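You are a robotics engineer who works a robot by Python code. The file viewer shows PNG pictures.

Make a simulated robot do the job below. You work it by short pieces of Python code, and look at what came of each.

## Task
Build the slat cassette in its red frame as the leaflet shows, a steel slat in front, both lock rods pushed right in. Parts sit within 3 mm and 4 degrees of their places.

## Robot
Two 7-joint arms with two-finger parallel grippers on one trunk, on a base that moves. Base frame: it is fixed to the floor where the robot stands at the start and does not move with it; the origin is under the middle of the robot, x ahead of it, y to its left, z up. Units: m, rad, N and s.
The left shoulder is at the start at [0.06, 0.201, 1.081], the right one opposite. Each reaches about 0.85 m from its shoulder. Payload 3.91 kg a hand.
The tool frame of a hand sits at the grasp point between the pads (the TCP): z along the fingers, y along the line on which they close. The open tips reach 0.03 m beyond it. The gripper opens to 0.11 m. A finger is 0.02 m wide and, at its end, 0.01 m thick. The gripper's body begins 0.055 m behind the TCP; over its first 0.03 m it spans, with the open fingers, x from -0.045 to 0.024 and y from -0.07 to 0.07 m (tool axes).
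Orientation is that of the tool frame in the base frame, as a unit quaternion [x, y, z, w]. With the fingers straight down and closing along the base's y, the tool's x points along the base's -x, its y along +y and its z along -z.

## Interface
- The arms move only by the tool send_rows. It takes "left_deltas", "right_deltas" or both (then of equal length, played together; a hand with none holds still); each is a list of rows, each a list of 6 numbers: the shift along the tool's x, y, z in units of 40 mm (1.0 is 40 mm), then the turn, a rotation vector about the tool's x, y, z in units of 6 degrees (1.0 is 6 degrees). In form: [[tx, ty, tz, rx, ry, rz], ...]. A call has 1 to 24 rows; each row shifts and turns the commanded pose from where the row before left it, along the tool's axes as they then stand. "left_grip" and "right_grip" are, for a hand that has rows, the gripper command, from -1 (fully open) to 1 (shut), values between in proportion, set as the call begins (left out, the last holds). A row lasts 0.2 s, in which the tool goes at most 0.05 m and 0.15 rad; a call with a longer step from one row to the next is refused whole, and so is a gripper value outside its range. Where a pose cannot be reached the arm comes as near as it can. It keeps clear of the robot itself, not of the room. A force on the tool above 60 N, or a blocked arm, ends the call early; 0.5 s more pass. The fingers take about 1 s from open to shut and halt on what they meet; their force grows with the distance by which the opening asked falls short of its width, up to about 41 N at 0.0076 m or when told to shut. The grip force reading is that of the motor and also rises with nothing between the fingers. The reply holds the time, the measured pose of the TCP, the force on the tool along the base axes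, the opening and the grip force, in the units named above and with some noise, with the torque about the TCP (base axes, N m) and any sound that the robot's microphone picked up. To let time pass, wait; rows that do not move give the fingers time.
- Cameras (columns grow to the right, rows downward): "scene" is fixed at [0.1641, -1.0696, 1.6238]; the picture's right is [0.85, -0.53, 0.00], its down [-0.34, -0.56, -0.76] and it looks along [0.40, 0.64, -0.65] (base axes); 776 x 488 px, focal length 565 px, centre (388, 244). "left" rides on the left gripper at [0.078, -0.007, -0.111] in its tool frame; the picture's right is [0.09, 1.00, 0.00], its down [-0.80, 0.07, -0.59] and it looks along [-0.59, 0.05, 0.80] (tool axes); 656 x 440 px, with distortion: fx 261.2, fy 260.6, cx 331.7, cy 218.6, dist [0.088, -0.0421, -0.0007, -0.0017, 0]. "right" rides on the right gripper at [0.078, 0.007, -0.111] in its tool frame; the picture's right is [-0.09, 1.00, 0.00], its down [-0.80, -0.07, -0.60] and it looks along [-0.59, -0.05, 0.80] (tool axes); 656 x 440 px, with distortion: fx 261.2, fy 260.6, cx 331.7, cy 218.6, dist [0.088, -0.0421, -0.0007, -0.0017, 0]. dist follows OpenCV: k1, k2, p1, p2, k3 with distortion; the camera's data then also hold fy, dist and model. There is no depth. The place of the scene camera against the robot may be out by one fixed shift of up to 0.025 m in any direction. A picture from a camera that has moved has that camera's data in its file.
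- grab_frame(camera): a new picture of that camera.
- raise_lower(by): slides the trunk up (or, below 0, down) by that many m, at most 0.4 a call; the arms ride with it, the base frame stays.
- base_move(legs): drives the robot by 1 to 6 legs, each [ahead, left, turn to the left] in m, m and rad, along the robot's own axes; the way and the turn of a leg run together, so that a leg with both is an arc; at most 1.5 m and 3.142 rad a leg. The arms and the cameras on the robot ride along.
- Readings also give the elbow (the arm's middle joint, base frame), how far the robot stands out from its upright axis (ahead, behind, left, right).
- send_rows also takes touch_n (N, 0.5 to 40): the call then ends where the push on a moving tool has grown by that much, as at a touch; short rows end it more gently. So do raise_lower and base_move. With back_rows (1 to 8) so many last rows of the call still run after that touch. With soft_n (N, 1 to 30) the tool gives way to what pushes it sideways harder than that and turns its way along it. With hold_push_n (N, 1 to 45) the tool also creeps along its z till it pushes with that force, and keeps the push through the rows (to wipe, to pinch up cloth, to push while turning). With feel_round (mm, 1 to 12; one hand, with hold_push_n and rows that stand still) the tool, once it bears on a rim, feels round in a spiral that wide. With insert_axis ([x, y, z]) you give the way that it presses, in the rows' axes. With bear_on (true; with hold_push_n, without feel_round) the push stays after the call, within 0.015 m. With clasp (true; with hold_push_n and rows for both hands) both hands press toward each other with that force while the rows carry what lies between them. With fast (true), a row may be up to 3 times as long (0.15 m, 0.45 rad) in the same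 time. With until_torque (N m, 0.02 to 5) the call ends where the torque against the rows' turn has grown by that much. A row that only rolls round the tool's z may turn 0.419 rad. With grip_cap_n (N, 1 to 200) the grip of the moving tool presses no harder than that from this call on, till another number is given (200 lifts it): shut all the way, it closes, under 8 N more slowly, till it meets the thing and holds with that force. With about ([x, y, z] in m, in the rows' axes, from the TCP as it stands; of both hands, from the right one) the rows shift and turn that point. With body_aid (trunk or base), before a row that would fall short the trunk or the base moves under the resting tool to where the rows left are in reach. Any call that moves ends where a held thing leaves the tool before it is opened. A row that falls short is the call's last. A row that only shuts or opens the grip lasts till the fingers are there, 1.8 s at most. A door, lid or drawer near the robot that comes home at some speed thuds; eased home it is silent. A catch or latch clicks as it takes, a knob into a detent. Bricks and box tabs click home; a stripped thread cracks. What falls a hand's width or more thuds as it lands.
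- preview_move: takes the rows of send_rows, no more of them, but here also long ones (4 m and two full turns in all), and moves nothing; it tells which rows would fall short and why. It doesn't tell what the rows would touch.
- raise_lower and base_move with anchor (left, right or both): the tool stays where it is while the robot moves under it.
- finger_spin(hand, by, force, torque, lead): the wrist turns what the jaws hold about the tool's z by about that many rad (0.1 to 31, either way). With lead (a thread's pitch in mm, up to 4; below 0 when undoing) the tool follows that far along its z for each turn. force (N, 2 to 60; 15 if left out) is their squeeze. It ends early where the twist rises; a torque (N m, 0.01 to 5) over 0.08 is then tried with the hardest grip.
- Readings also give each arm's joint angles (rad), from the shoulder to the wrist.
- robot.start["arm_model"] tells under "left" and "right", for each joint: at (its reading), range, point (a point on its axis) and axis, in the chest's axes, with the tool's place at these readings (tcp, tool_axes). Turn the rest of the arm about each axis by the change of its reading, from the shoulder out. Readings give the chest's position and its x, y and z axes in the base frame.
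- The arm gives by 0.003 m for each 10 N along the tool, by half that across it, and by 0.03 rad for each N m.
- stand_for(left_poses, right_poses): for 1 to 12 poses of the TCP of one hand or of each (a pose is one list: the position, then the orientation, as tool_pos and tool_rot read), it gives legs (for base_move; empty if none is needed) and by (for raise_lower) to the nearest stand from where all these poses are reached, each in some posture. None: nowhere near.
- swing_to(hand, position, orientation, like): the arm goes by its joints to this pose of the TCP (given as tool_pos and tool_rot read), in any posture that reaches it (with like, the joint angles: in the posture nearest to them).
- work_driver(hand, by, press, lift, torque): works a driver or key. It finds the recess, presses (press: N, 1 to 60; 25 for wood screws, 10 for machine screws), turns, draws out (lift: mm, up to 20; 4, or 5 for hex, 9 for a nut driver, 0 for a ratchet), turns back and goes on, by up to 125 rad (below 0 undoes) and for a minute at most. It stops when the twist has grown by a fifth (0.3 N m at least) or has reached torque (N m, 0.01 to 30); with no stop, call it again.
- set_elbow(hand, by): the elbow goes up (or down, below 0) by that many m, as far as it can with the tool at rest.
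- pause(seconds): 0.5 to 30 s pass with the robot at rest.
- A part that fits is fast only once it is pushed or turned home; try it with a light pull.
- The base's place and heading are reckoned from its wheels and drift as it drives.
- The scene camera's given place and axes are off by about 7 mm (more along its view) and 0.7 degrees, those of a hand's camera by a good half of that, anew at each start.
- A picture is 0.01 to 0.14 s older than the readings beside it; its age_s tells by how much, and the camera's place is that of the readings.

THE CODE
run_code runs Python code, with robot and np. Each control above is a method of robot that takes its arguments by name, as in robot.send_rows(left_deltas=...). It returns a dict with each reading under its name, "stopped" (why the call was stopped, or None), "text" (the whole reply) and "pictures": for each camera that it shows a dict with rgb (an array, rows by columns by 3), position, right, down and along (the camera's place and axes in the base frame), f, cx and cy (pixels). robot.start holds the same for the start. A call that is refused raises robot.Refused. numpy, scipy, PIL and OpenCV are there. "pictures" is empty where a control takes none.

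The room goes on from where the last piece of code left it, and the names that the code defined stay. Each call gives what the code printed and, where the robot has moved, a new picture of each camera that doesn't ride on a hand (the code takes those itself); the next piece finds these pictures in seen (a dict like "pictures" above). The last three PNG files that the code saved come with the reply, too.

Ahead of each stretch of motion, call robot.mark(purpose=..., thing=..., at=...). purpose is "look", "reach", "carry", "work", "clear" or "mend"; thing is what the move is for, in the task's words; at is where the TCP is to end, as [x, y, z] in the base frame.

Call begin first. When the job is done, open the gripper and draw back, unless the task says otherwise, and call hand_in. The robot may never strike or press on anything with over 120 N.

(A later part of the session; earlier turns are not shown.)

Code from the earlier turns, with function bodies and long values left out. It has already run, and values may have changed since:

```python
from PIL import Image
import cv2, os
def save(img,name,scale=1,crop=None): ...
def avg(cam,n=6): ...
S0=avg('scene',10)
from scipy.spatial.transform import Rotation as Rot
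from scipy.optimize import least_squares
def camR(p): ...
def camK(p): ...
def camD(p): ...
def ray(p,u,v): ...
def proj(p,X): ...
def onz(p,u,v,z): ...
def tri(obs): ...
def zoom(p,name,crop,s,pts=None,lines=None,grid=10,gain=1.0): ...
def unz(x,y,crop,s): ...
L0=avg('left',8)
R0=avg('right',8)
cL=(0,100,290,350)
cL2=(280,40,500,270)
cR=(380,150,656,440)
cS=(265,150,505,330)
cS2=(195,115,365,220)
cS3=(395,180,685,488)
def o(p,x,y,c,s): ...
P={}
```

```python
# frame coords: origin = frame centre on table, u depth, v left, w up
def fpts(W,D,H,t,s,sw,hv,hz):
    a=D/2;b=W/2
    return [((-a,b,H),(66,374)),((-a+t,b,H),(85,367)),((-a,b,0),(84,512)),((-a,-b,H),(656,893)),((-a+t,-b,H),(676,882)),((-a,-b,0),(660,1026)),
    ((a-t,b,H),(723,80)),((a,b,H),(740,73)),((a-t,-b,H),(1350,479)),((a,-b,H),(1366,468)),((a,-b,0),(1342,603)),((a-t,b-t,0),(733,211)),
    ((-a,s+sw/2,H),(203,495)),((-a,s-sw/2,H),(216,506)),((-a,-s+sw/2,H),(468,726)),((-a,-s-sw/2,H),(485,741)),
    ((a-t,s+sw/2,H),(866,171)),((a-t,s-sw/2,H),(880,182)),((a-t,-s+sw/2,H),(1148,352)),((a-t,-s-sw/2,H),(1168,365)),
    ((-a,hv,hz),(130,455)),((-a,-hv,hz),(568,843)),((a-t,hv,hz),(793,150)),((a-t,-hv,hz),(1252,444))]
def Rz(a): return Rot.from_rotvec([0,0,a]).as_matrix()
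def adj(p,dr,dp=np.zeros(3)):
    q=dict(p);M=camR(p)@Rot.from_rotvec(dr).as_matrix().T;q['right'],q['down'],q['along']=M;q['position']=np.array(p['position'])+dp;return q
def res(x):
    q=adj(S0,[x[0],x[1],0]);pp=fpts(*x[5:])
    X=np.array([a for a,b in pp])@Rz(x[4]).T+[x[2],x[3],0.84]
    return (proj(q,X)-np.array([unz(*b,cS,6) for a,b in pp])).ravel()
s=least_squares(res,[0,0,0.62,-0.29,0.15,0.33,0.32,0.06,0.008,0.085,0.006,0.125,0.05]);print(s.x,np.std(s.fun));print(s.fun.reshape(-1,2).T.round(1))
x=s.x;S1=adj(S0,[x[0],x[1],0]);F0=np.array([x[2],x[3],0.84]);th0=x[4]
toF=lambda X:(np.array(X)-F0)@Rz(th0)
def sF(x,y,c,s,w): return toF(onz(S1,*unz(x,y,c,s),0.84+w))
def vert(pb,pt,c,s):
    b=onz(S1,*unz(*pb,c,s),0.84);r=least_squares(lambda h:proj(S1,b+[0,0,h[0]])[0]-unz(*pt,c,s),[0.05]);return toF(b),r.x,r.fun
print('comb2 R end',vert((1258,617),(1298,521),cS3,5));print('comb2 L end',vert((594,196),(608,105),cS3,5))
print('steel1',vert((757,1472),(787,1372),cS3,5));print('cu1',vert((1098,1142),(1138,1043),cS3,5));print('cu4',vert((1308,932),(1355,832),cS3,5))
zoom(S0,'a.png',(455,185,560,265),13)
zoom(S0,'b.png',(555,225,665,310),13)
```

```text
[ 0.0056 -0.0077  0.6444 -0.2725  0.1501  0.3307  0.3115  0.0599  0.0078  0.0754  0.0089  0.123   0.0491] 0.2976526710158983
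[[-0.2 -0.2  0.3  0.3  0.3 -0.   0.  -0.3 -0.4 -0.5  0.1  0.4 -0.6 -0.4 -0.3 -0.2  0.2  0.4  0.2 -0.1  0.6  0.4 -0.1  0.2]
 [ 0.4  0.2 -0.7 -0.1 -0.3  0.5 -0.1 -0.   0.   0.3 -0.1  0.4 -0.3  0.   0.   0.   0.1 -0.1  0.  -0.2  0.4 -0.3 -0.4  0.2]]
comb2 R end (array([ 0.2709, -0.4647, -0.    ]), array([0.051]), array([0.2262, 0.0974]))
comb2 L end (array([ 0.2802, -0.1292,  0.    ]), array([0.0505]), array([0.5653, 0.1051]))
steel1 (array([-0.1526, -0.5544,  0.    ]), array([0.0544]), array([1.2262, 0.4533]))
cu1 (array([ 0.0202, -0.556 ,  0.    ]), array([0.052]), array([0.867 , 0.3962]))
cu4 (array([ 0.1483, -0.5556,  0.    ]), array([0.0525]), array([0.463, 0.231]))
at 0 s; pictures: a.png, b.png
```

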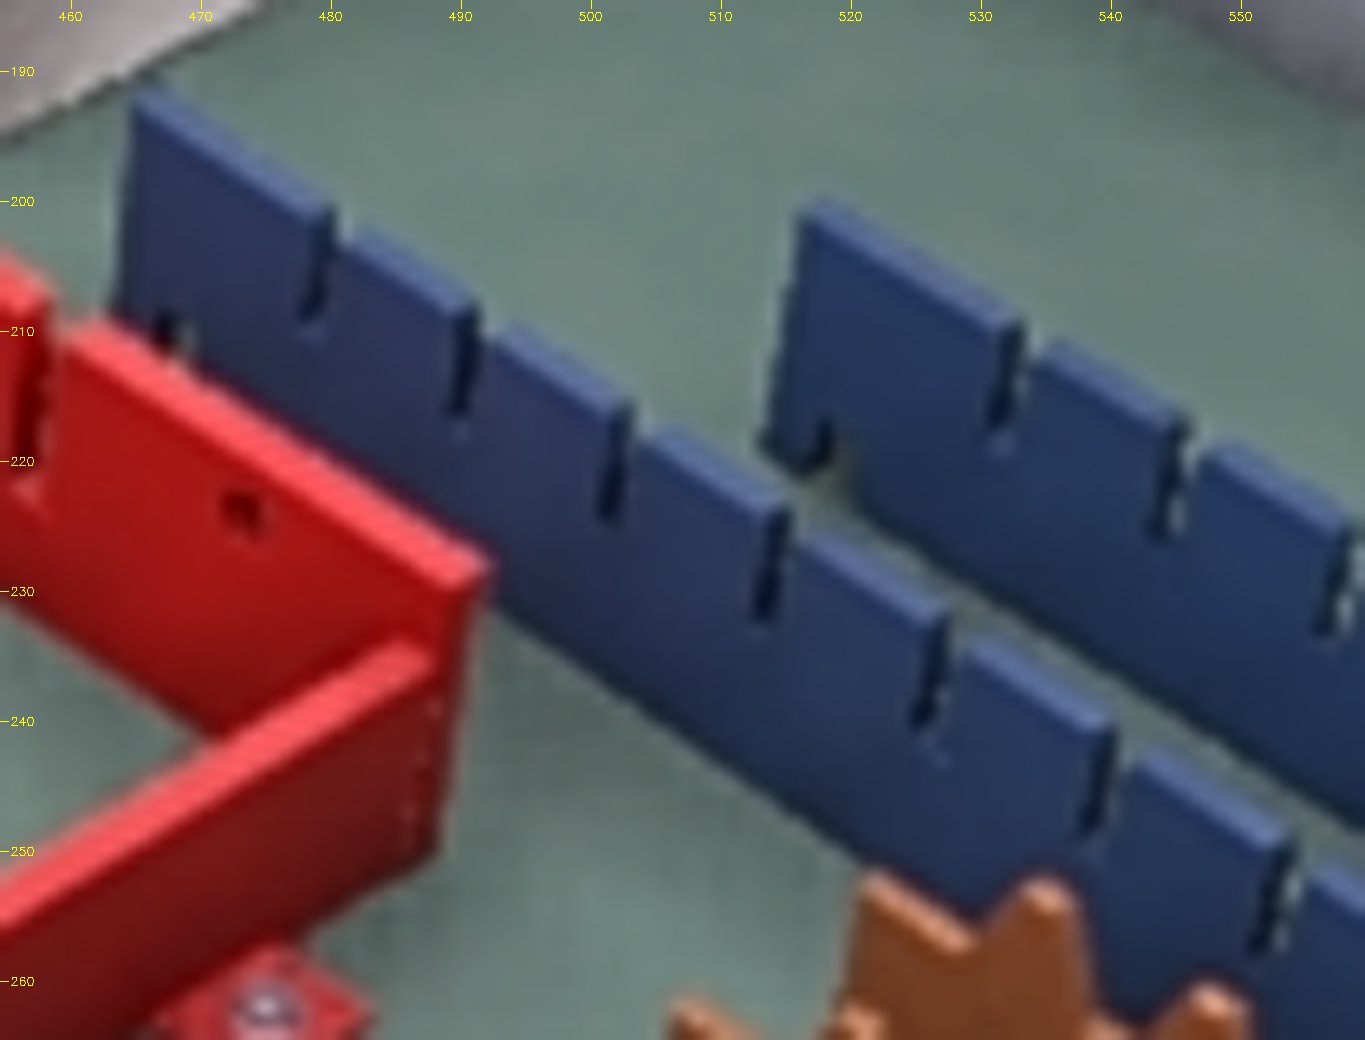

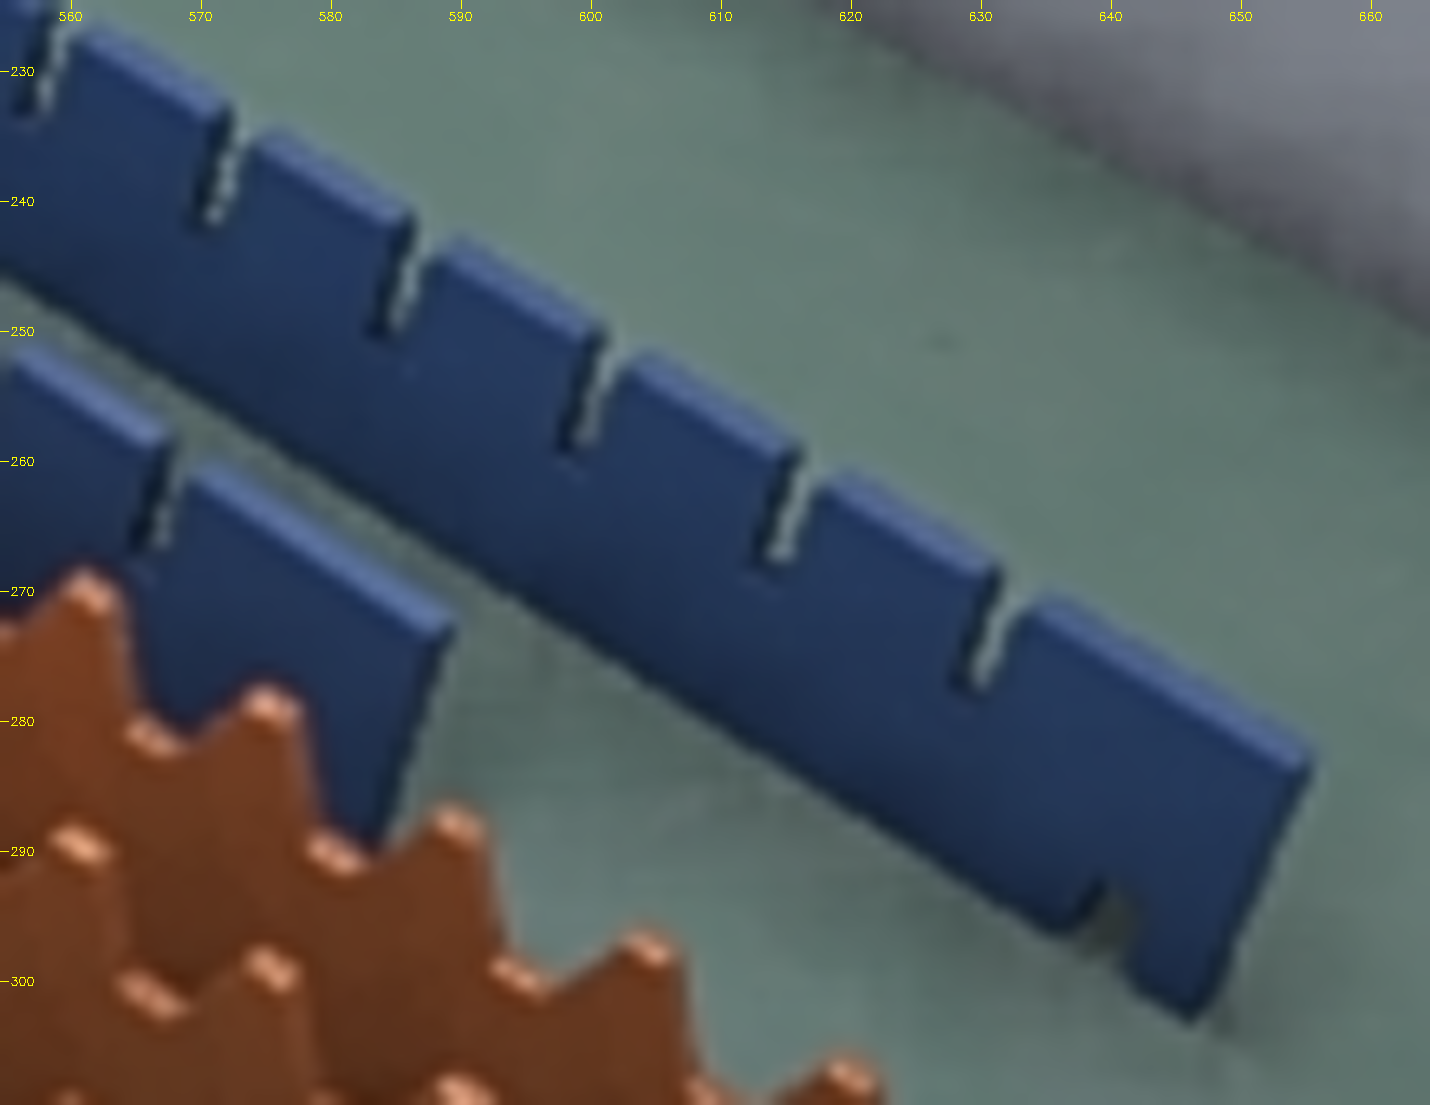

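```python
def rect(p,O,ex,ey,xr,yr,ppm=4,gain=1.0,grid=True):
    xs=np.arange(xr[0]*1000*ppm,xr[1]*1000*ppm)/ppm/1000; ys=np.arange(yr[1]*1000*ppm,yr[0]*1000*ppm,-1)/ppm/1000
    XX,YY=np.meshgrid(xs,ys);X=np.array(O)+XX.reshape(-1,1)*np.array(ex)+YY.reshape(-1,1)*np.array(ey)
    uv=proj(p,X).astype(np.float32).reshape(*XX.shape,2)
    im=cv2.remap(p['rgb'],uv[...,0],uv[...,1],cv2.INTER_CUBIC)
    im=np.clip(im.astype(float)*gain,0,255).astype(np.uint8)
    if grid:
        for m in range(int(np.ceil(xr[0]*100)),int(np.floor(xr[1]*100))+1):
            a=int(round((m/100-xs[0])*1000*ppm));cv2.line(im,(a,0),(a,7),(255,255,0),1);cv2.line(im,(a,im.shape[0]-7),(a,im.shape[0]),(255,255,0),1)
            if ppm>=4 or m%2==0: cv2.putText(im,str(m*10),(a-12,19),0,0.35,(255,255,0),1)
        for m in range(int(np.ceil(yr[0]*100)),int(np.floor(yr[1]*100))+1):
            a=int(round((ys[0]-m/100)*1000*ppm));cv2.line(im,(0,a),(7,a),(255,255,0),1)
            if ppm>=4 or m%2==0: cv2.putText(im,str(m*10),(9,a+4),0,0.35,(255,255,0),1)
    return im
frF=lambda a:Rz(th0)@np.array(a)+F0
Z=np.array([0,0,1.])
a=frF([0.2802,-0.1292,0]);b=frF([0.2709,-0.4647,0]);e=(b-a)/np.linalg.norm(b-a)
i1=rect(S1,(a+b)/2,e,Z,(-.19,.19),(-.015,.085),4,1.6)
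ev=Rz(th0)[:,1];eu=Rz(th0)[:,0]
i2=rect(S1,frF([-0.1526,-0.40,0]),-ev,Z,(-.19,.19),(-.015,.095),4,1.5)
i3=rect(S1,frF([0.3115/2-.008,0,0]),-ev,Z,(-.19,.19),(-.015,.075),4,1.3)
i4=rect(S1,frF([0.0202,-0.40,0]),-ev,Z,(-.19,.19),(-.015,.095),4,1.5)
Image.fromarray(np.vstack([i1,i2,i3,i4])).save('a.png')
Image.fromarray(rect(S1,frF([0,0,0.05]),-ev,eu,(-.45,.62),(-.3,.4),1.4,1.2)).save('b.png')
```

```text
at 0 s; pictures: a.png, b.png
```

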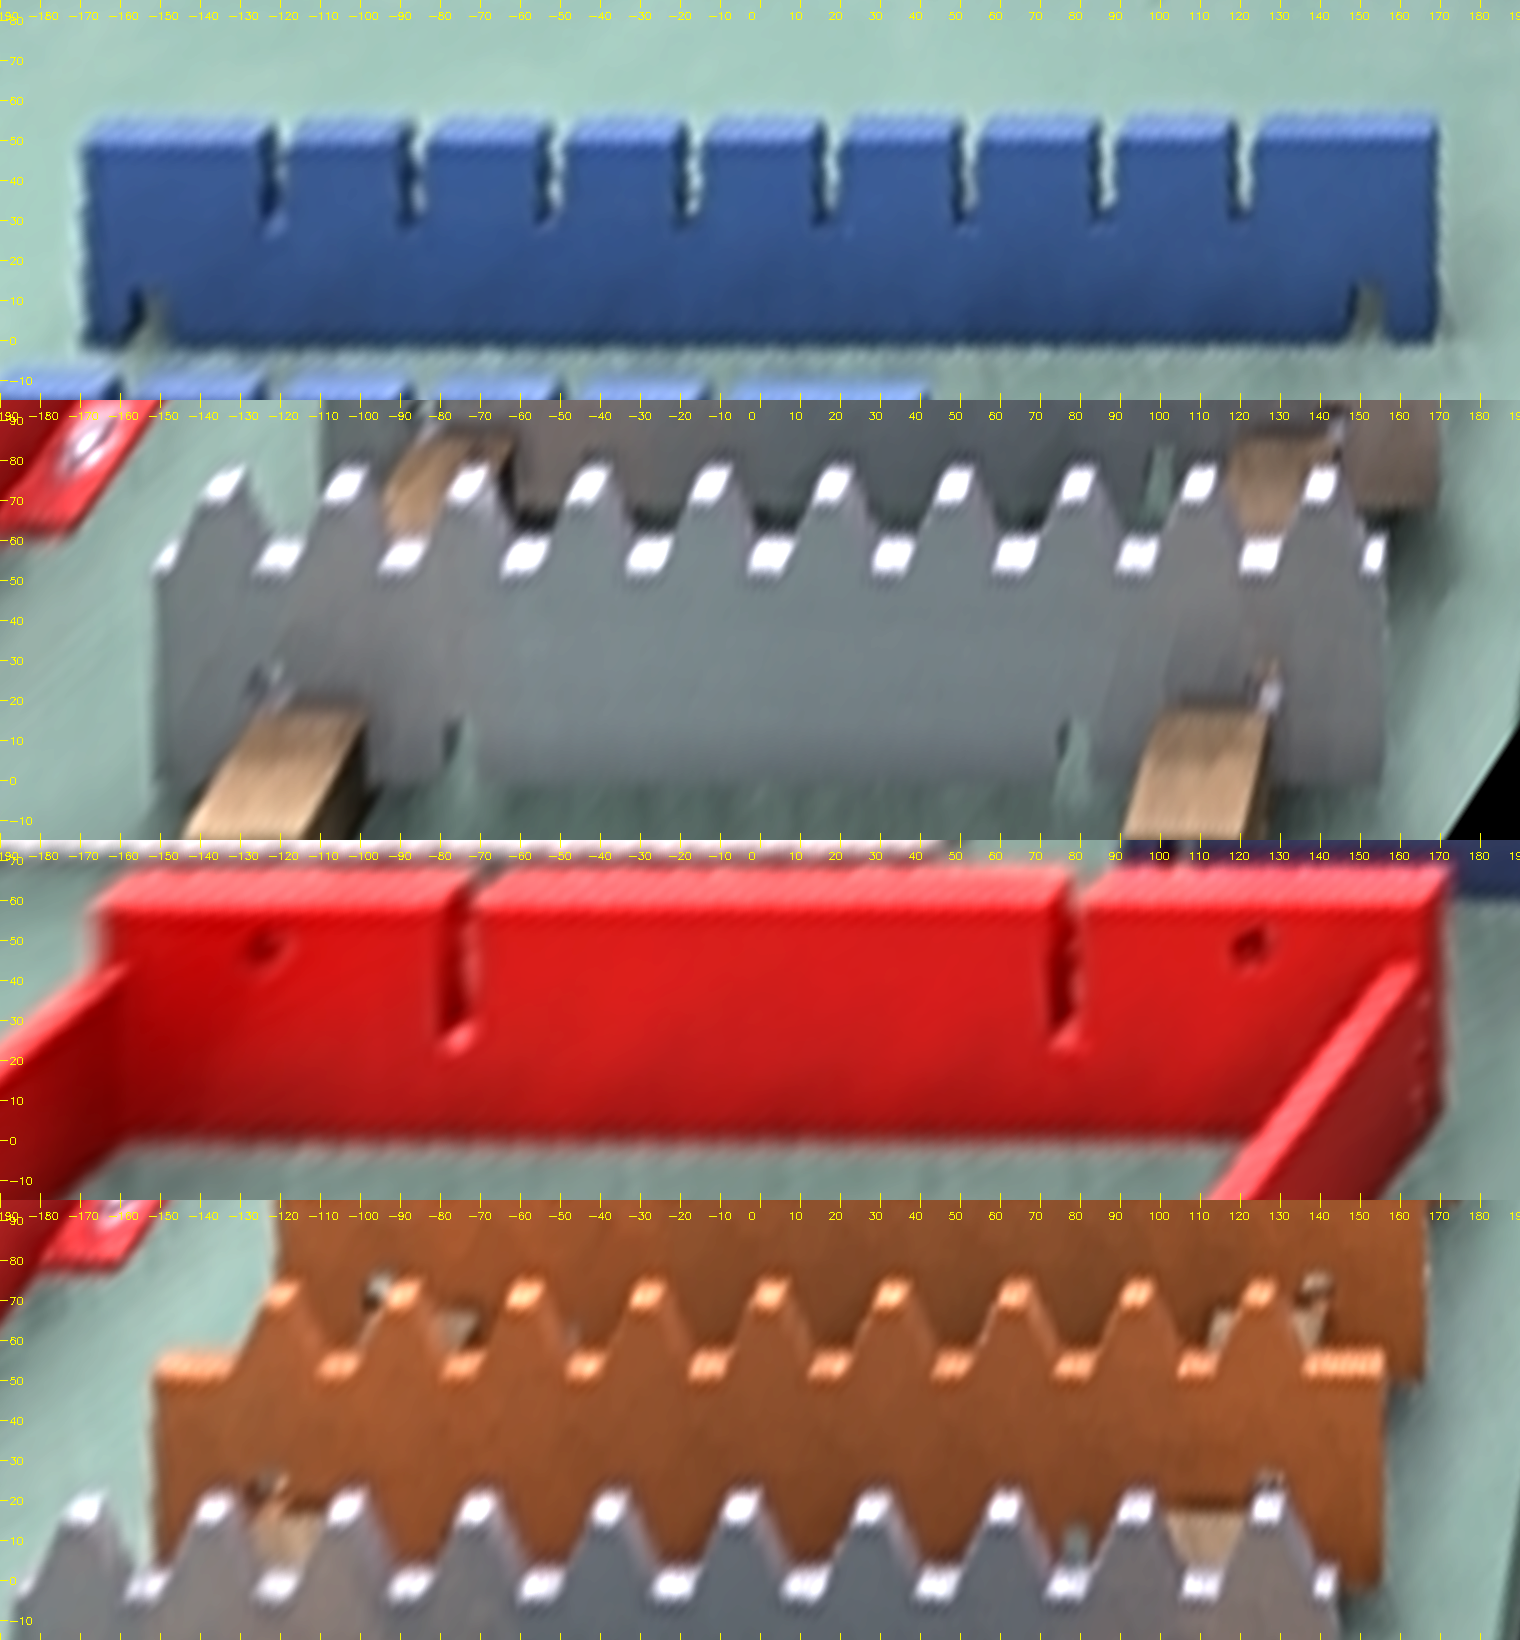

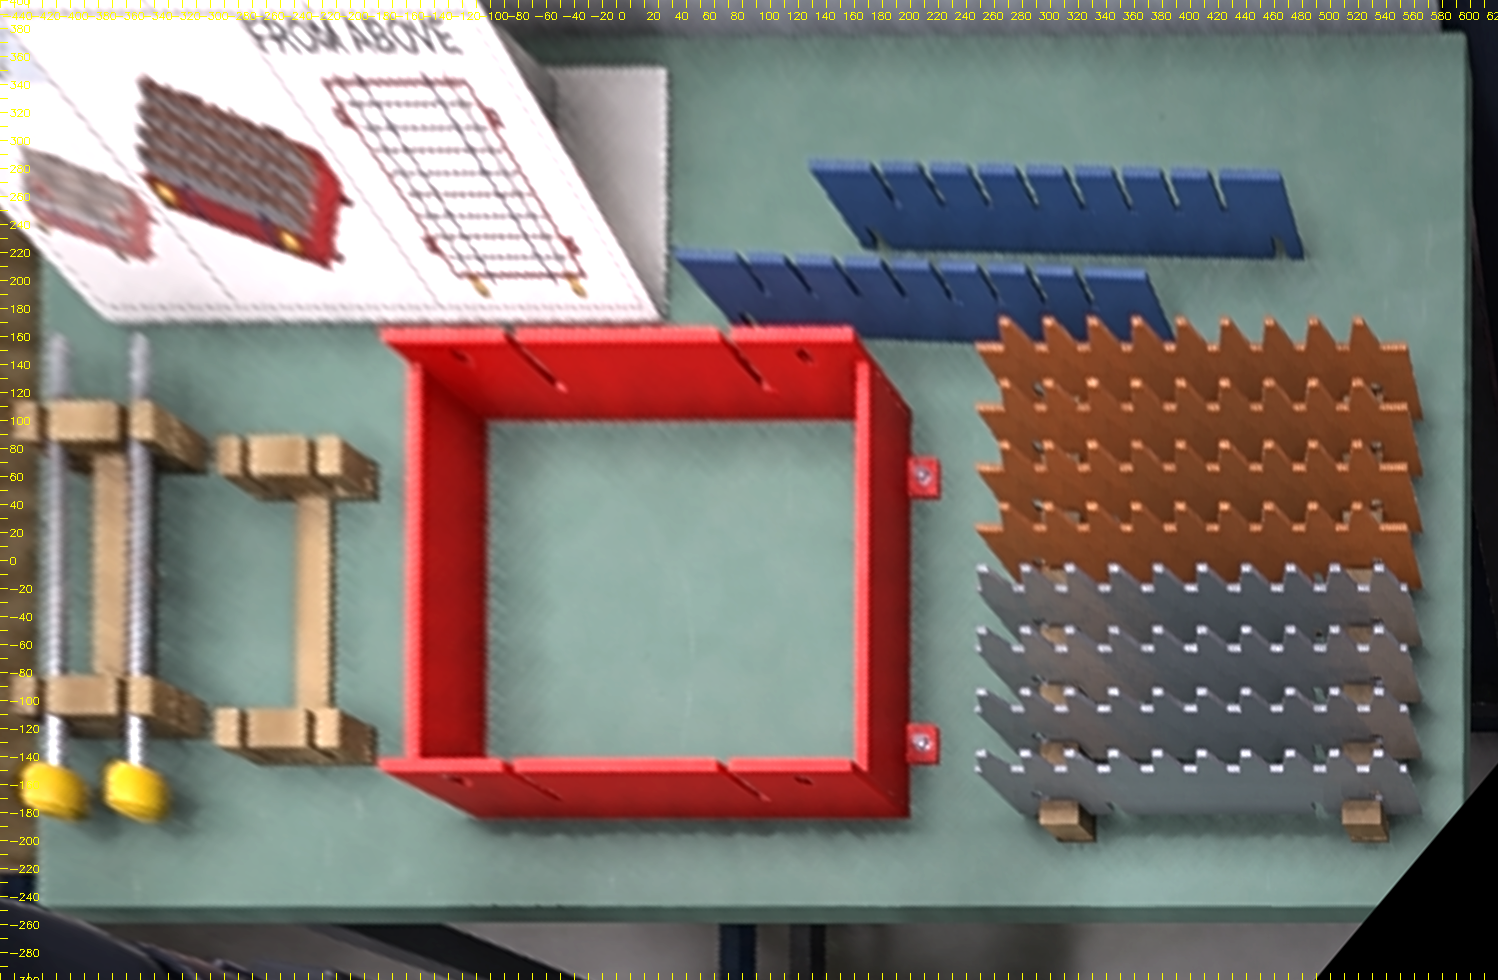

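```python
S2=adj(S1,[0,0,0],np.array([-0.022,-0.014,0]));F0=F0+[-0.022,-0.014,0];print(F0,np.degrees(th0))
ln=[]
for z in (0.25,):
    ln+=[((0.29,-0.29,z),(0.29,0.29,z)),((0.29,-0.29,z),(-0.29,-0.29,z))]
for z in (0.7,0.8,0.9,1.0):
    ln+=[((0.15,-0.15,z),(0.15,0.15,z)),((0.15,-0.15,z),(-0.1,-0.15,z))]
ln+=[((0,0,0),(0,0,1.3))]
zoom(S2,'a.png',(0,0,330,488),3,lines=ln,gain=1.5,grid=20)
for z in (0.2,0.25,0.3,0.35):
    print(z,onz(R0,500,54,z),onz(R0,425,25,z),onz(S2,205,370,z),onz(S2,240,450,z))
print('legs',toF(onz(S2,262,388,0)),toF(onz(R0,502,90,0)),toF(onz(R0,278,145,0)))
print('table corner',toF(onz(S2,184,180,0.84)),toF(onz(S2,750,297,0.84)))
```

```text
[ 0.6224 -0.2865  0.84  ] 8.598514700210515
0.2 [ 0.2515 -0.0031  0.2   ] [ 0.1468 -0.2639  0.2   ] [0.2322 0.1253 0.2   ] [ 0.2292 -0.1856  0.2   ]
0.25 [ 0.2447 -0.0293  0.25  ] [ 0.1448 -0.2779  0.25  ] [0.229  0.0828 0.25  ] [ 0.2262 -0.2172  0.25  ]
0.3 [ 0.2378 -0.0555  0.3   ] [ 0.1429 -0.2918  0.3   ] [0.2258 0.0404 0.3   ] [ 0.2231 -0.2487  0.3   ]
0.35 [ 0.2309 -0.0817  0.35  ] [ 0.1409 -0.3058  0.35  ] [ 0.2227 -0.0021  0.35  ] [ 0.22   -0.2802  0.35  ]
legs [-0.1724  0.437  -0.84  ] [-0.1402  0.4619 -0.84  ] [-0.1486 -0.5652 -0.84  ]
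table corner [-0.222  0.497  0.   ] [ 0.4397 -0.586   0.    ]
at 0 s; pictures: a.png
```

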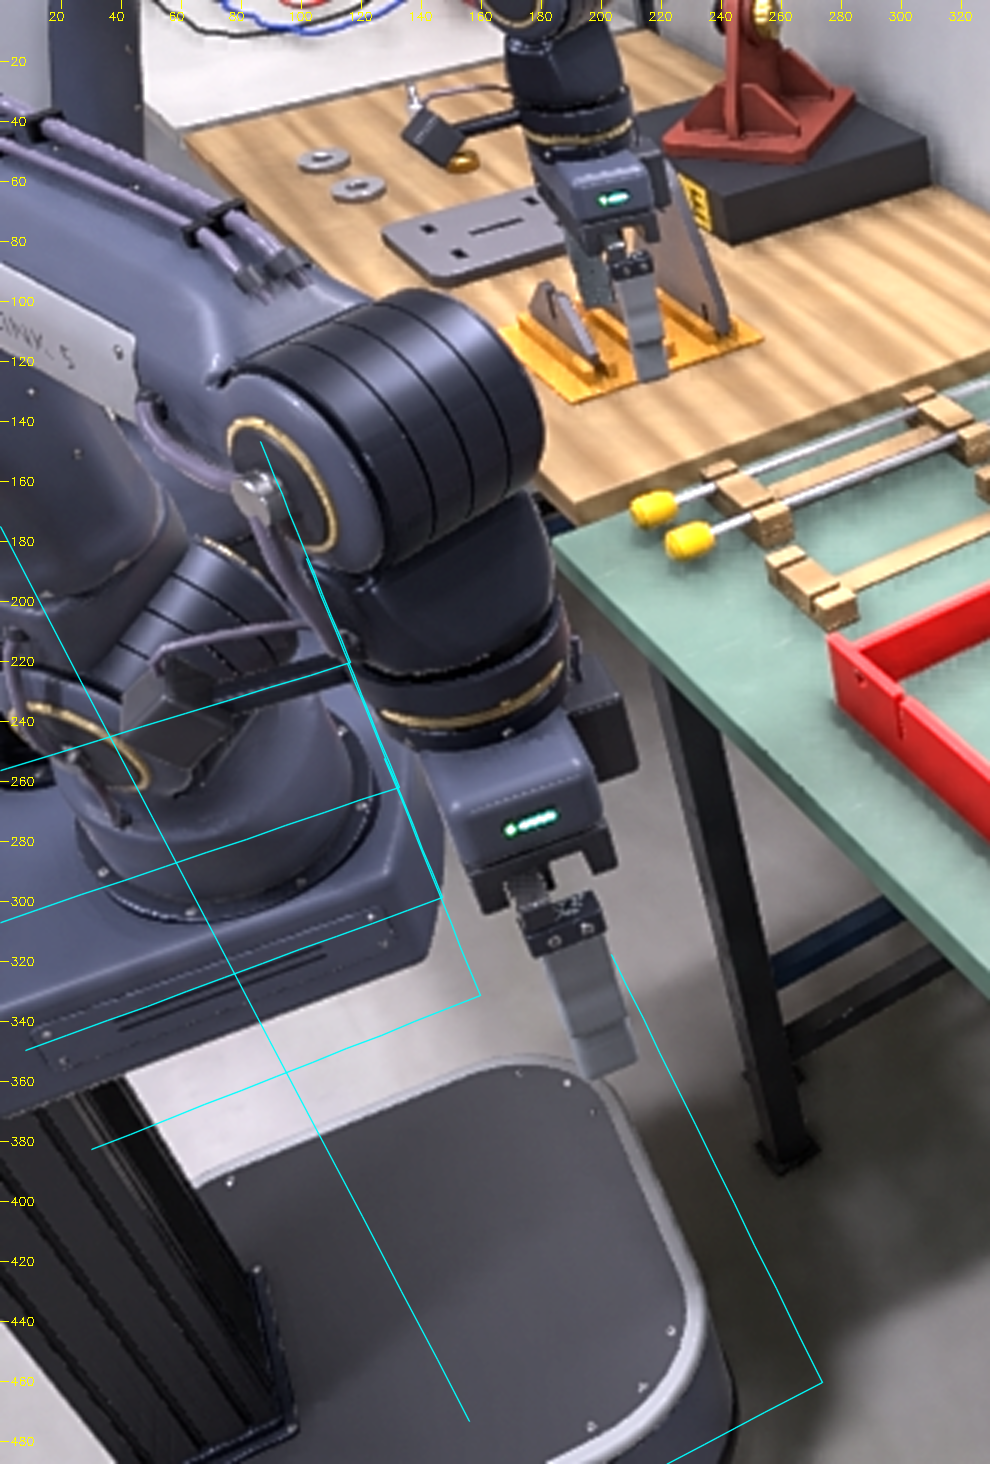

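```python
def sF(x,y,c,s,w): return toF(onz(S2,*unz(x,y,c,s),0.84+w))
ca=(455,185,560,265);cb=(555,225,665,310)
print('comb1',sF(143,95,ca,13,.05),sF(444,628,cb,13,.05))
print('comb2',sF(812,207,ca,13,.05),sF(1303,760,cb,13,.05))
for w in (.025,):
    print('rod near',sF(1192,167,cS2,8,w),sF(340,497,cS2,8,w),sF(240,535,cS2,8,w))
    print('rod far',sF(1087,100,cS2,8,w),sF(243,414,cS2,8,w),sF(145,450,cS2,8,w))
print('edge',[toF(onz(S2,*unz(x,y,c,s),0.84)) for x,y,c,s in [(0,660,cS,6),(425,1078,cS,6),(0,1040,cS3,5),(505,1535,cS3,5)]])
def toolR(yaw):  # fingers down, tool x along heading 'yaw' in base frame
    x=np.array([np.cos(yaw),np.sin(yaw),0]);z=np.array([0,0,-1.]);return np.stack([x,np.cross(z,x),z],1)
def pose(p,R): return list(map(float,p))+list(map(float,Rot.from_matrix(R).as_quat()))
Rs=toolR(th0-np.pi/2);Rc=toolR(th0+np.pi)
poses=[pose(frF([0.278,-0.299,0.045]),Rs),pose(frF([0.278,-0.299,0.16]),Rs),pose(frF([0.212,-0.203,0.045]),Rs),pose(frF([0,0.076,0.055]),Rc),pose(frF([0,-0.076,0.14]),Rc),
 pose(frF([-0.15,-0.402,0.055]),Rs),pose(frF([-0.15,-0.402,0.16]),Rs),pose(frF([0.15,-0.402,0.055]),Rs),pose(frF([-0.119,0,0.08]),Rs),pose(frF([0.119,0,0.17]),Rs)]
r=robot.stand_for(right_poses=poses);print(r)
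AM=robot.start['arm_model']
def fk(hand,q,elbow=False):
    m=AM[hand];R=np.eye(3);t=np.zeros(3);pts=[]
    for i in range(7):
        a=np.array(m['axis'][i]);a/=np.linalg.norm(a);p=np.array(m['point'][i]);pts.append(R@p+t)
        Ri=Rot.from_rotvec(a*(q[i]-m['at'][i])).as_matrix();t=R@(p-Ri@p)+t;R=R@Ri
    T=np.array(m['tool_axes']).T
    return (R@np.array(m['tcp'])+t,R@T,pts)
def ik(hand,p,R,q0):
    m=AM[hand];lo,hi=np.array(m['range']).T
    def f(q):
        a,b,_=fk(hand,q);return np.r_[(a-p)*10,Rot.from_matrix(b@R.T).as_rotvec()*3,0.01*(q-q0)]
    s=least_squares(f,np.clip(q0,lo+.02,hi-.02),bounds=(lo+.01,hi-.01));return s.x,np.linalg.norm(s.fun[:3])/10
for st in [(-0.42,-0.08),(-0.42,-0.02)]:
    c=frF([st[0],st[1],0]);c[2]=1.08;print(st,c)
    for ps in poses:
        q,e=ik('right',Rz(th0).T@(np.array(ps[:3])-c),Rz(th0).T@Rot.from_quat(ps[3:]).as_matrix(),np.array([0,0.6,0,1.4,0,1.2,0]));print(q.round(2),round(e,4))
```

```text
comb1 [ 0.2187 -0.0323  0.05  ] [ 0.204 -0.368  0.05 ]
comb2 [ 0.2819 -0.1285  0.05  ] [ 0.2748 -0.4635  0.05  ]
rod near [0.1864 0.3841 0.025 ] [-0.1299  0.3896  0.025 ] [-0.1626  0.3906  0.025 ]
rod far [0.1864 0.444  0.025 ] [-0.1301  0.4501  0.025 ] [-0.1628  0.451   0.025 ]
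edge [array([-0.2227,  0.1131,  0.    ]), array([-0.2228, -0.1349,  0.    ]), array([-0.223 , -0.2999,  0.    ]), array([-0.2227, -0.5197,  0.    ])]
{'stopped': None, 'text': 'legs: [[0.3, -0.3, 0.0], [0.0, 0.0, 0.524]]\nby: -0.2', 'legs': [[0.3, -0.3, 0.0], [0.0, 0.0, 0.524]], 'by': -0.2, 'pictures': {}}
(-0.42, -0.08) [ 0.2191 -0.4284  1.08  ]
[ 0.02  1.37 -0.04  0.36 -0.31  1.4  -1.54] 0.0
[-0.04  1.36 -0.16  0.04 -0.2   1.74 -1.6 ] 0.001
[-0.09  1.15  0.09  0.95 -0.47  1.14 -1.22] 0.0
[-0.87  1.14 -0.18  1.35 -0.11  0.9   0.85] 0.0
[-0.66  0.7  -0.13  1.71 -0.26  0.94  0.73] 0.0
[ 0.44  0.24 -0.04  2.37 -0.71  0.47 -1.41] 0.0
[ 0.07 -0.1  -0.24  2.28 -0.46  0.91 -1.61] 0.0
[ 0.28  0.86  0.13  1.26 -0.52  1.02 -1.49] 0.0
[-0.66  0.83  0.24  1.92 -0.59  0.78 -0.21] 0.0
[-0.5   1.05  0.15  0.99 -0.43  1.34 -0.83] 0.0
(-0.42, -0.02) [ 0.2102 -0.3691  1.08  ]
[ 0.1   1.38 -0.07  0.28 -0.28  1.45 -1.65] 0.0
[ 0.05  1.33 -0.16  0.04 -0.2   1.73 -1.69] 0.004
[ 0.01  1.1   0.09  0.98 -0.48  1.12 -1.31] 0.0
[-0.81  1.03 -0.21  1.54 -0.13  0.81  0.78] 0.0
[-0.54  0.6  -0.12  1.81 -0.31  0.91  0.64] 0.0
[ 0.63  0.24 -0.04  2.26 -0.58  0.5  -1.74] 0.0
[ 0.19 -0.07 -0.34  2.17 -0.42  0.9  -1.86] 0.0
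[ 0.38  0.87  0.12  1.17 -0.5   1.06 -1.64] 0.0
[-0.54  0.72  0.24  2.08 -0.65  0.72 -0.26] 0.0
[-0.39  0.93  0.17  1.15 -0.46  1.28 -0.88] 0.0
at 0 s; pictures: scene
```

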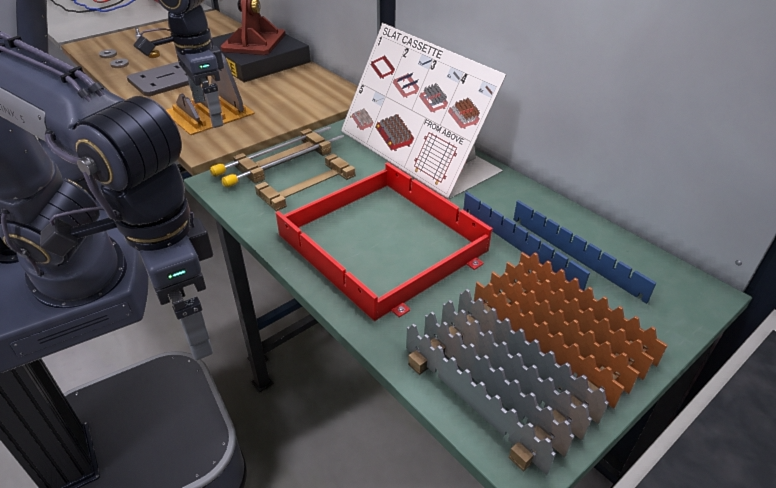

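```python
zoom(R0,'a.png',(560,0,656,70),12,gain=1.8)
zoom(S2,'b.png',(70,210,170,345),9,gain=1.8)
```

```text
at 0 s; pictures: a.png, b.png
```

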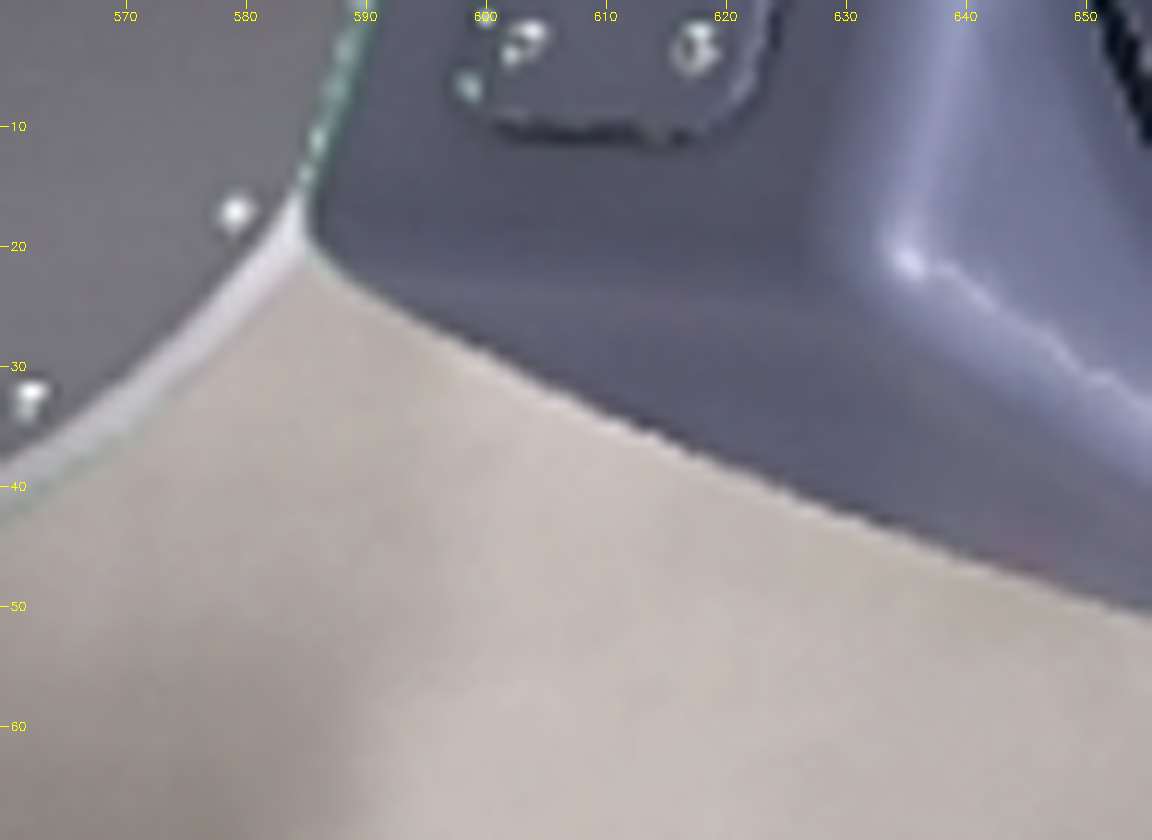

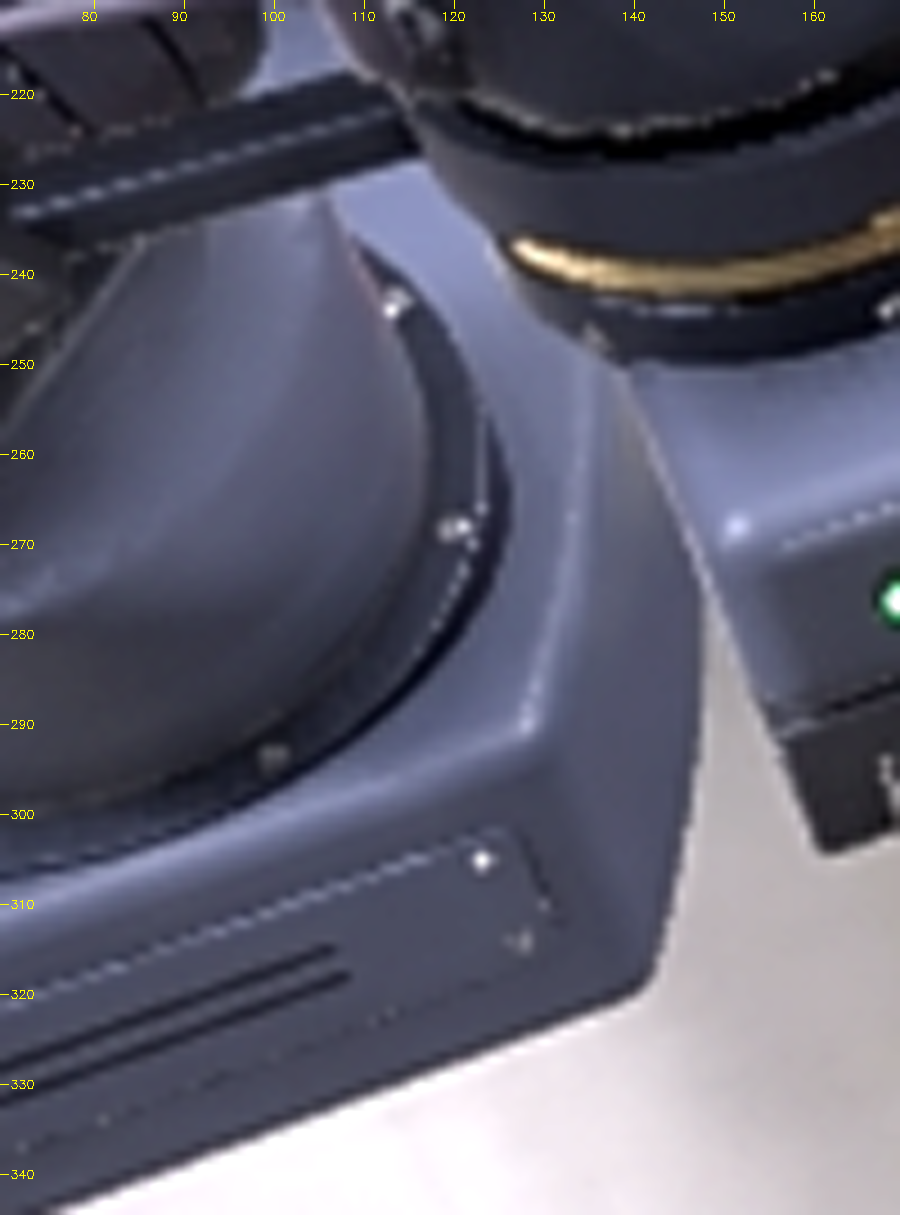

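```python
print(tri([(R0,617.5,3.5),(S2,123,305)]),tri([(R0,603.5,3),(S2,127.3,314.3)]),tri([(R0,635,21.3),(S2,128.5,290)]),tri([(R0,585.5,20),(S2,141.5,319)]))
for z in (.82,.83,.84):
    print(z,[onz(R0,u,v,z).round(3) for u,v in [(585.5,20),(610,34.5),(635,44.5),(655,50.5)]],[onz(S2,u,v,z).round(3) for u,v in [(141.5,319),(146.5,297),(147.5,277)]])
```

```text
(array([ 0.1126, -0.2526,  0.8973]), [0.0034, 0.0034]) (array([ 0.1128, -0.244 ,  0.8652]), [0.0035, 0.0035]) (array([ 0.1291, -0.2426,  0.9175]), [0.0029, 0.0029]) (array([ 0.1314, -0.2401,  0.8386]), [0.0036, 0.0036])
0.82 [array([ 0.136, -0.224,  0.82 ]), array([ 0.155, -0.182,  0.82 ]), array([ 0.169, -0.138,  0.82 ]), array([ 0.177, -0.102,  0.82 ])] [array([ 0.128, -0.222,  0.82 ]), array([ 0.15 , -0.168,  0.82 ]), array([ 0.166, -0.11 ,  0.82 ])]
0.83 [array([ 0.135, -0.232,  0.83 ]), array([ 0.154, -0.191,  0.83 ]), array([ 0.167, -0.148,  0.83 ]), array([ 0.175, -0.112,  0.83 ])] [array([ 0.128, -0.233,  0.83 ]), array([ 0.15 , -0.179,  0.83 ]), array([ 0.166, -0.123,  0.83 ])]
0.84 [array([ 0.135, -0.24 ,  0.84 ]), array([ 0.153, -0.199,  0.84 ]), array([ 0.166, -0.157,  0.84 ]), array([ 0.173, -0.122,  0.84 ])] [array([ 0.128, -0.244,  0.84 ]), array([ 0.15, -0.19,  0.84]), array([ 0.166, -0.135,  0.84 ])]
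at 0 s; pictures: none, as the robot has not moved
```

```python
import time
zoom(R0,'a.png',(0,170,260,440),5,gain=1.2)
zoom(S2,'b.png',(560,260,776,488),5,gain=1.3)
```

```text
at 0 s; pictures: a.png, b.png
```

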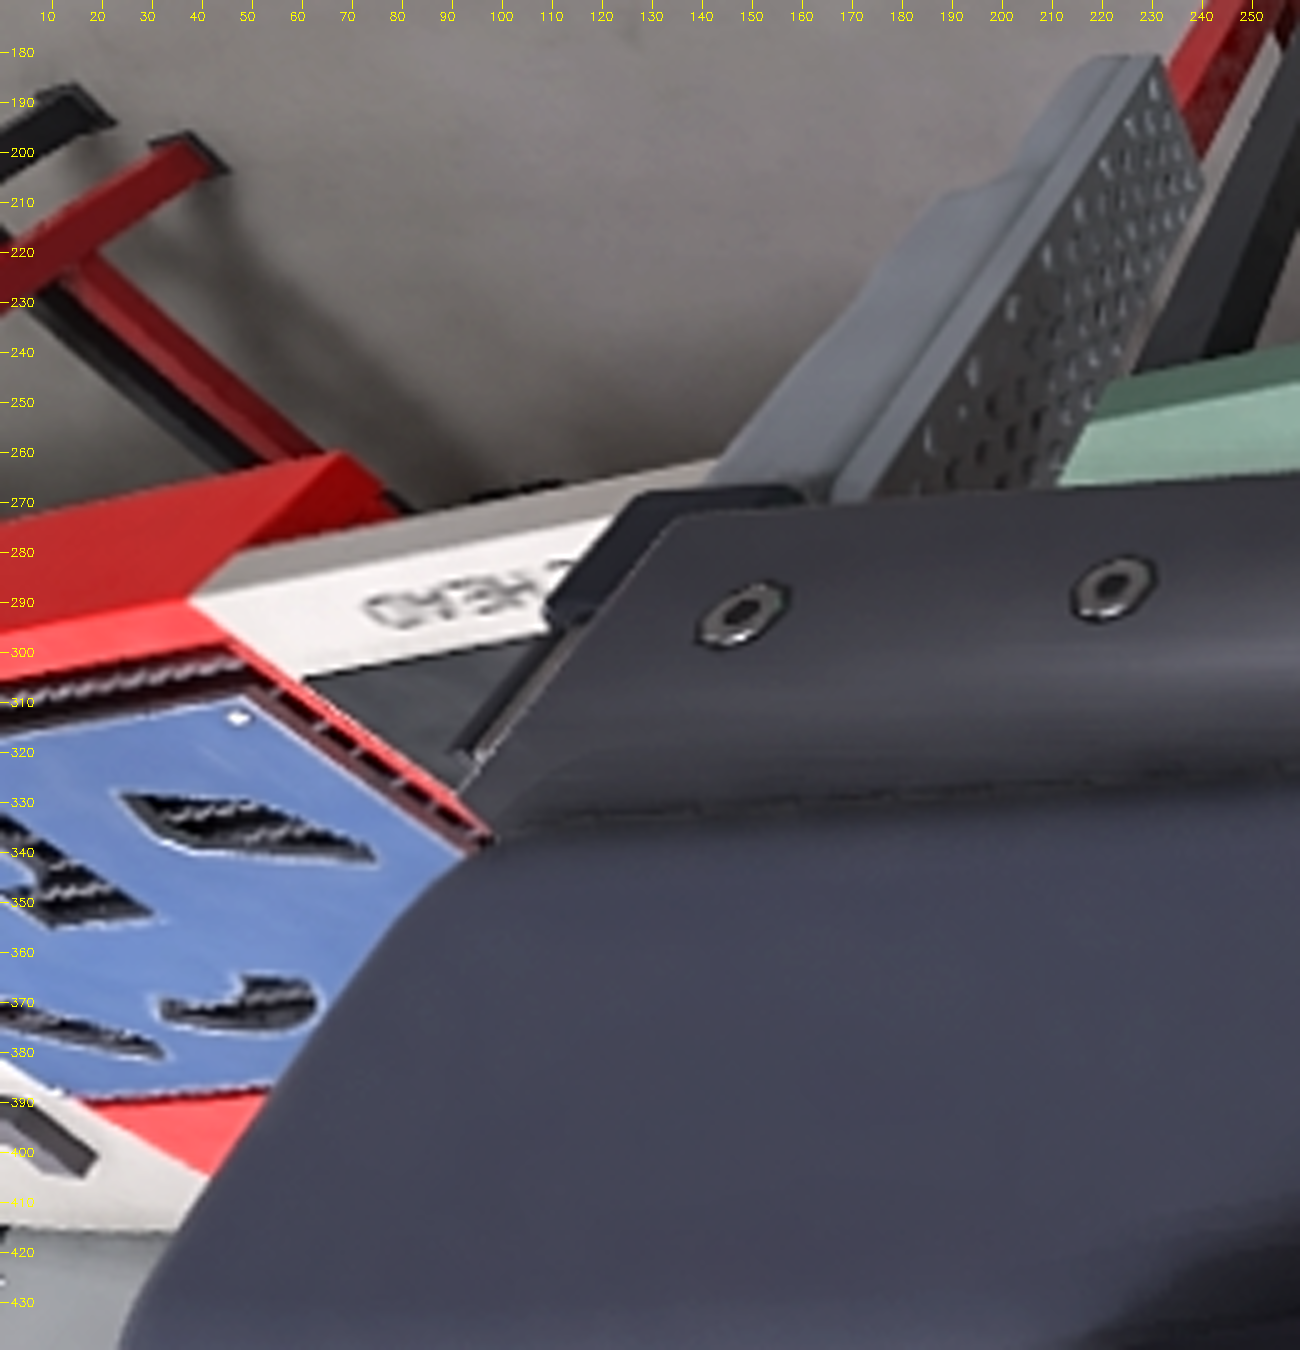

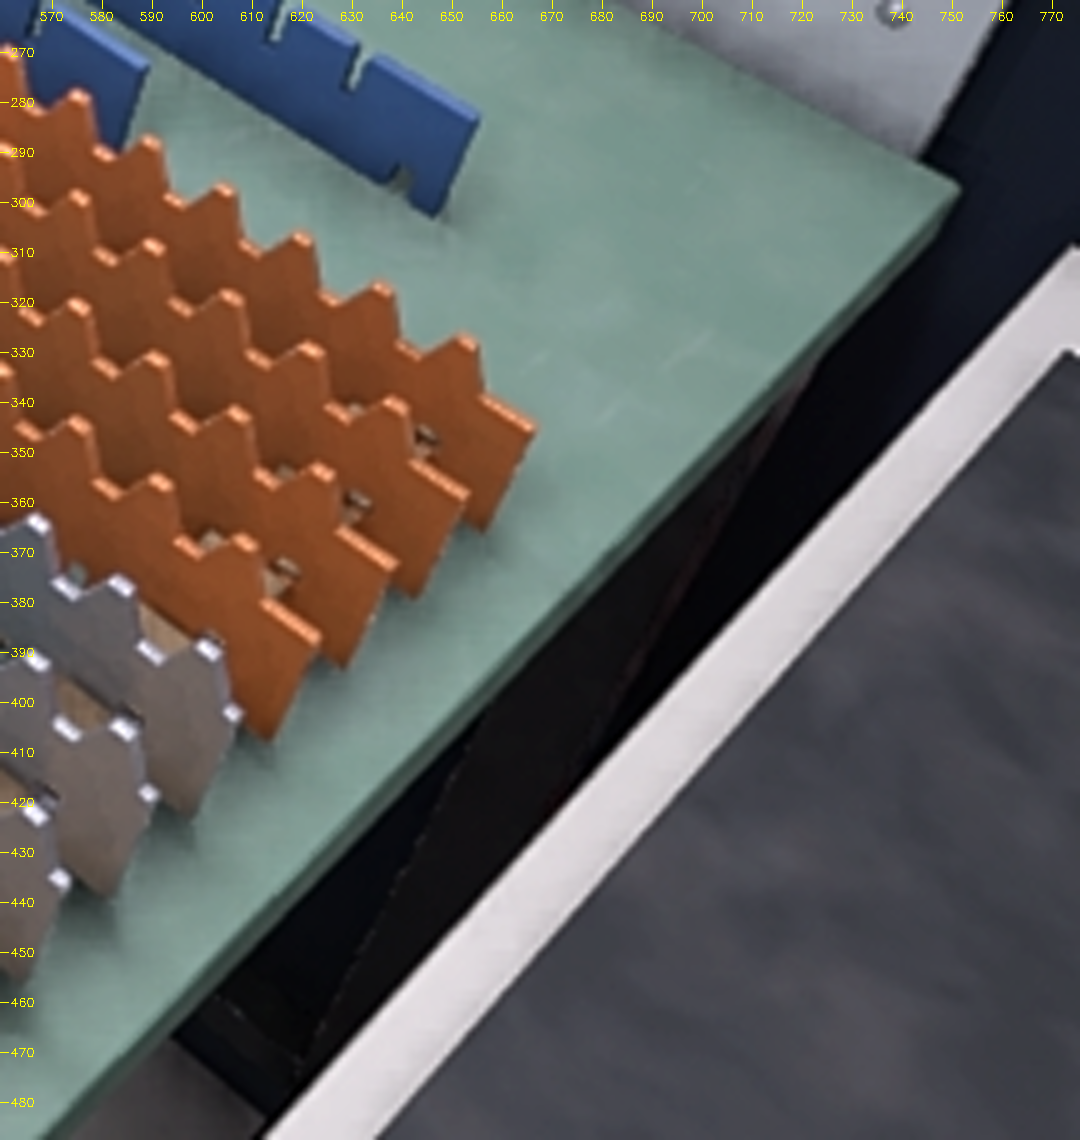

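```python
print([toF(onz(L0,u,v,0.84)) for u,v in [(280,74.8),(480,58.5)]],[toF(onz(R0,u,v,0.84)) for u,v in [(480,204),(650,170.5)]])
def twist(cur,goal):
    d=Rz(-cur[2])[:2,:2]@(np.array(goal[:2])-cur[:2]);a=goal[2]-cur[2]
    V=np.eye(2) if abs(a)<1e-6 else np.array([[np.sin(a),-(1-np.cos(a))],[1-np.cos(a),np.sin(a)]])/a
    w=np.linalg.solve(V,d);return [float(w[0]),float(w[1]),float(a)]
g=frF([-0.452,-0.08,0]);leg=twist(np.array(robot.start['robot x, y, heading']),[g[0],g[1],th0+np.radians(15)]);print(g,leg)
```

```text
[array([-0.2279,  0.2449,  0.    ]), array([-0.228 ,  0.5009,  0.    ])] [array([-0.2132,  0.0146,  0.    ]), array([-0.2158,  0.2932,  0.    ])]
[ 0.1875 -0.4332  0.84  ] [0.09518843616718113, -0.4698290819057558, 0.4088717800989561]
at 0 s; pictures: none, as the robot has not moved
```

```python
robot.mark(purpose='reach',thing='blue bearer comb',at=[float(a) for a in frF([0.211,-0.2,0.16])])
r=robot.base_move(legs=[leg]);print(r['text']);ST=r
L1=avg('left',6);R1=avg('right',6)
save(L1['rgb'],'l.png',2);save(R1['rgb'],'r.png',2)
```

```text
clock: 3.2
left_tool_pos: [0.5331, -0.2978, 1.1237]
left_tool_rot: [-0.196, 0.981, 0.0, -0.001]
left_ft_force: [-0.6, 0.2, -0.9]
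left_wrist_torque: [-0.01, -0.02, 0.0]
left_gripper_width: 0.1097
left_grip_force: 0.0
left_joint angles: [-0.731, 0.447, -0.005, 1.6, -0.264, 1.342, 0.819]
left_elbow: [0.2563, -0.1714, 1.4007]
right_tool_pos: [0.5691, -0.8875, 1.1553]
right_tool_rot: [-0.195, 0.981, 0.002, -0.001]
right_ft_force: [0.4, 0.1, 0.7]
right_wrist_torque: [-0.02, -0.02, 0.04]
right_gripper_width: 0.1098
right_grip_force: 0.1
right_joint angles: [0.778, -0.099, -0.297, 1.497, -0.194, 1.431, -1.08]
right_elbow: [0.3267, -0.6916, 1.405]
trunk travel left (down, up): [-0.525, 0.065]
robot x, y, heading: [0.1799, -0.4336, 0.397]
stands out: [0.43, 0.287, 0.297, 0.638]
chest position: [0.1828, -0.434, 1.0802]
chest axes: [[0.9233, 0.3842, -0.001], [-0.3842, 0.9233, 0.0013], [0.0015, -0.0008, 1.0]]
at 3 s; pictures: scene, l.png, r.png
```

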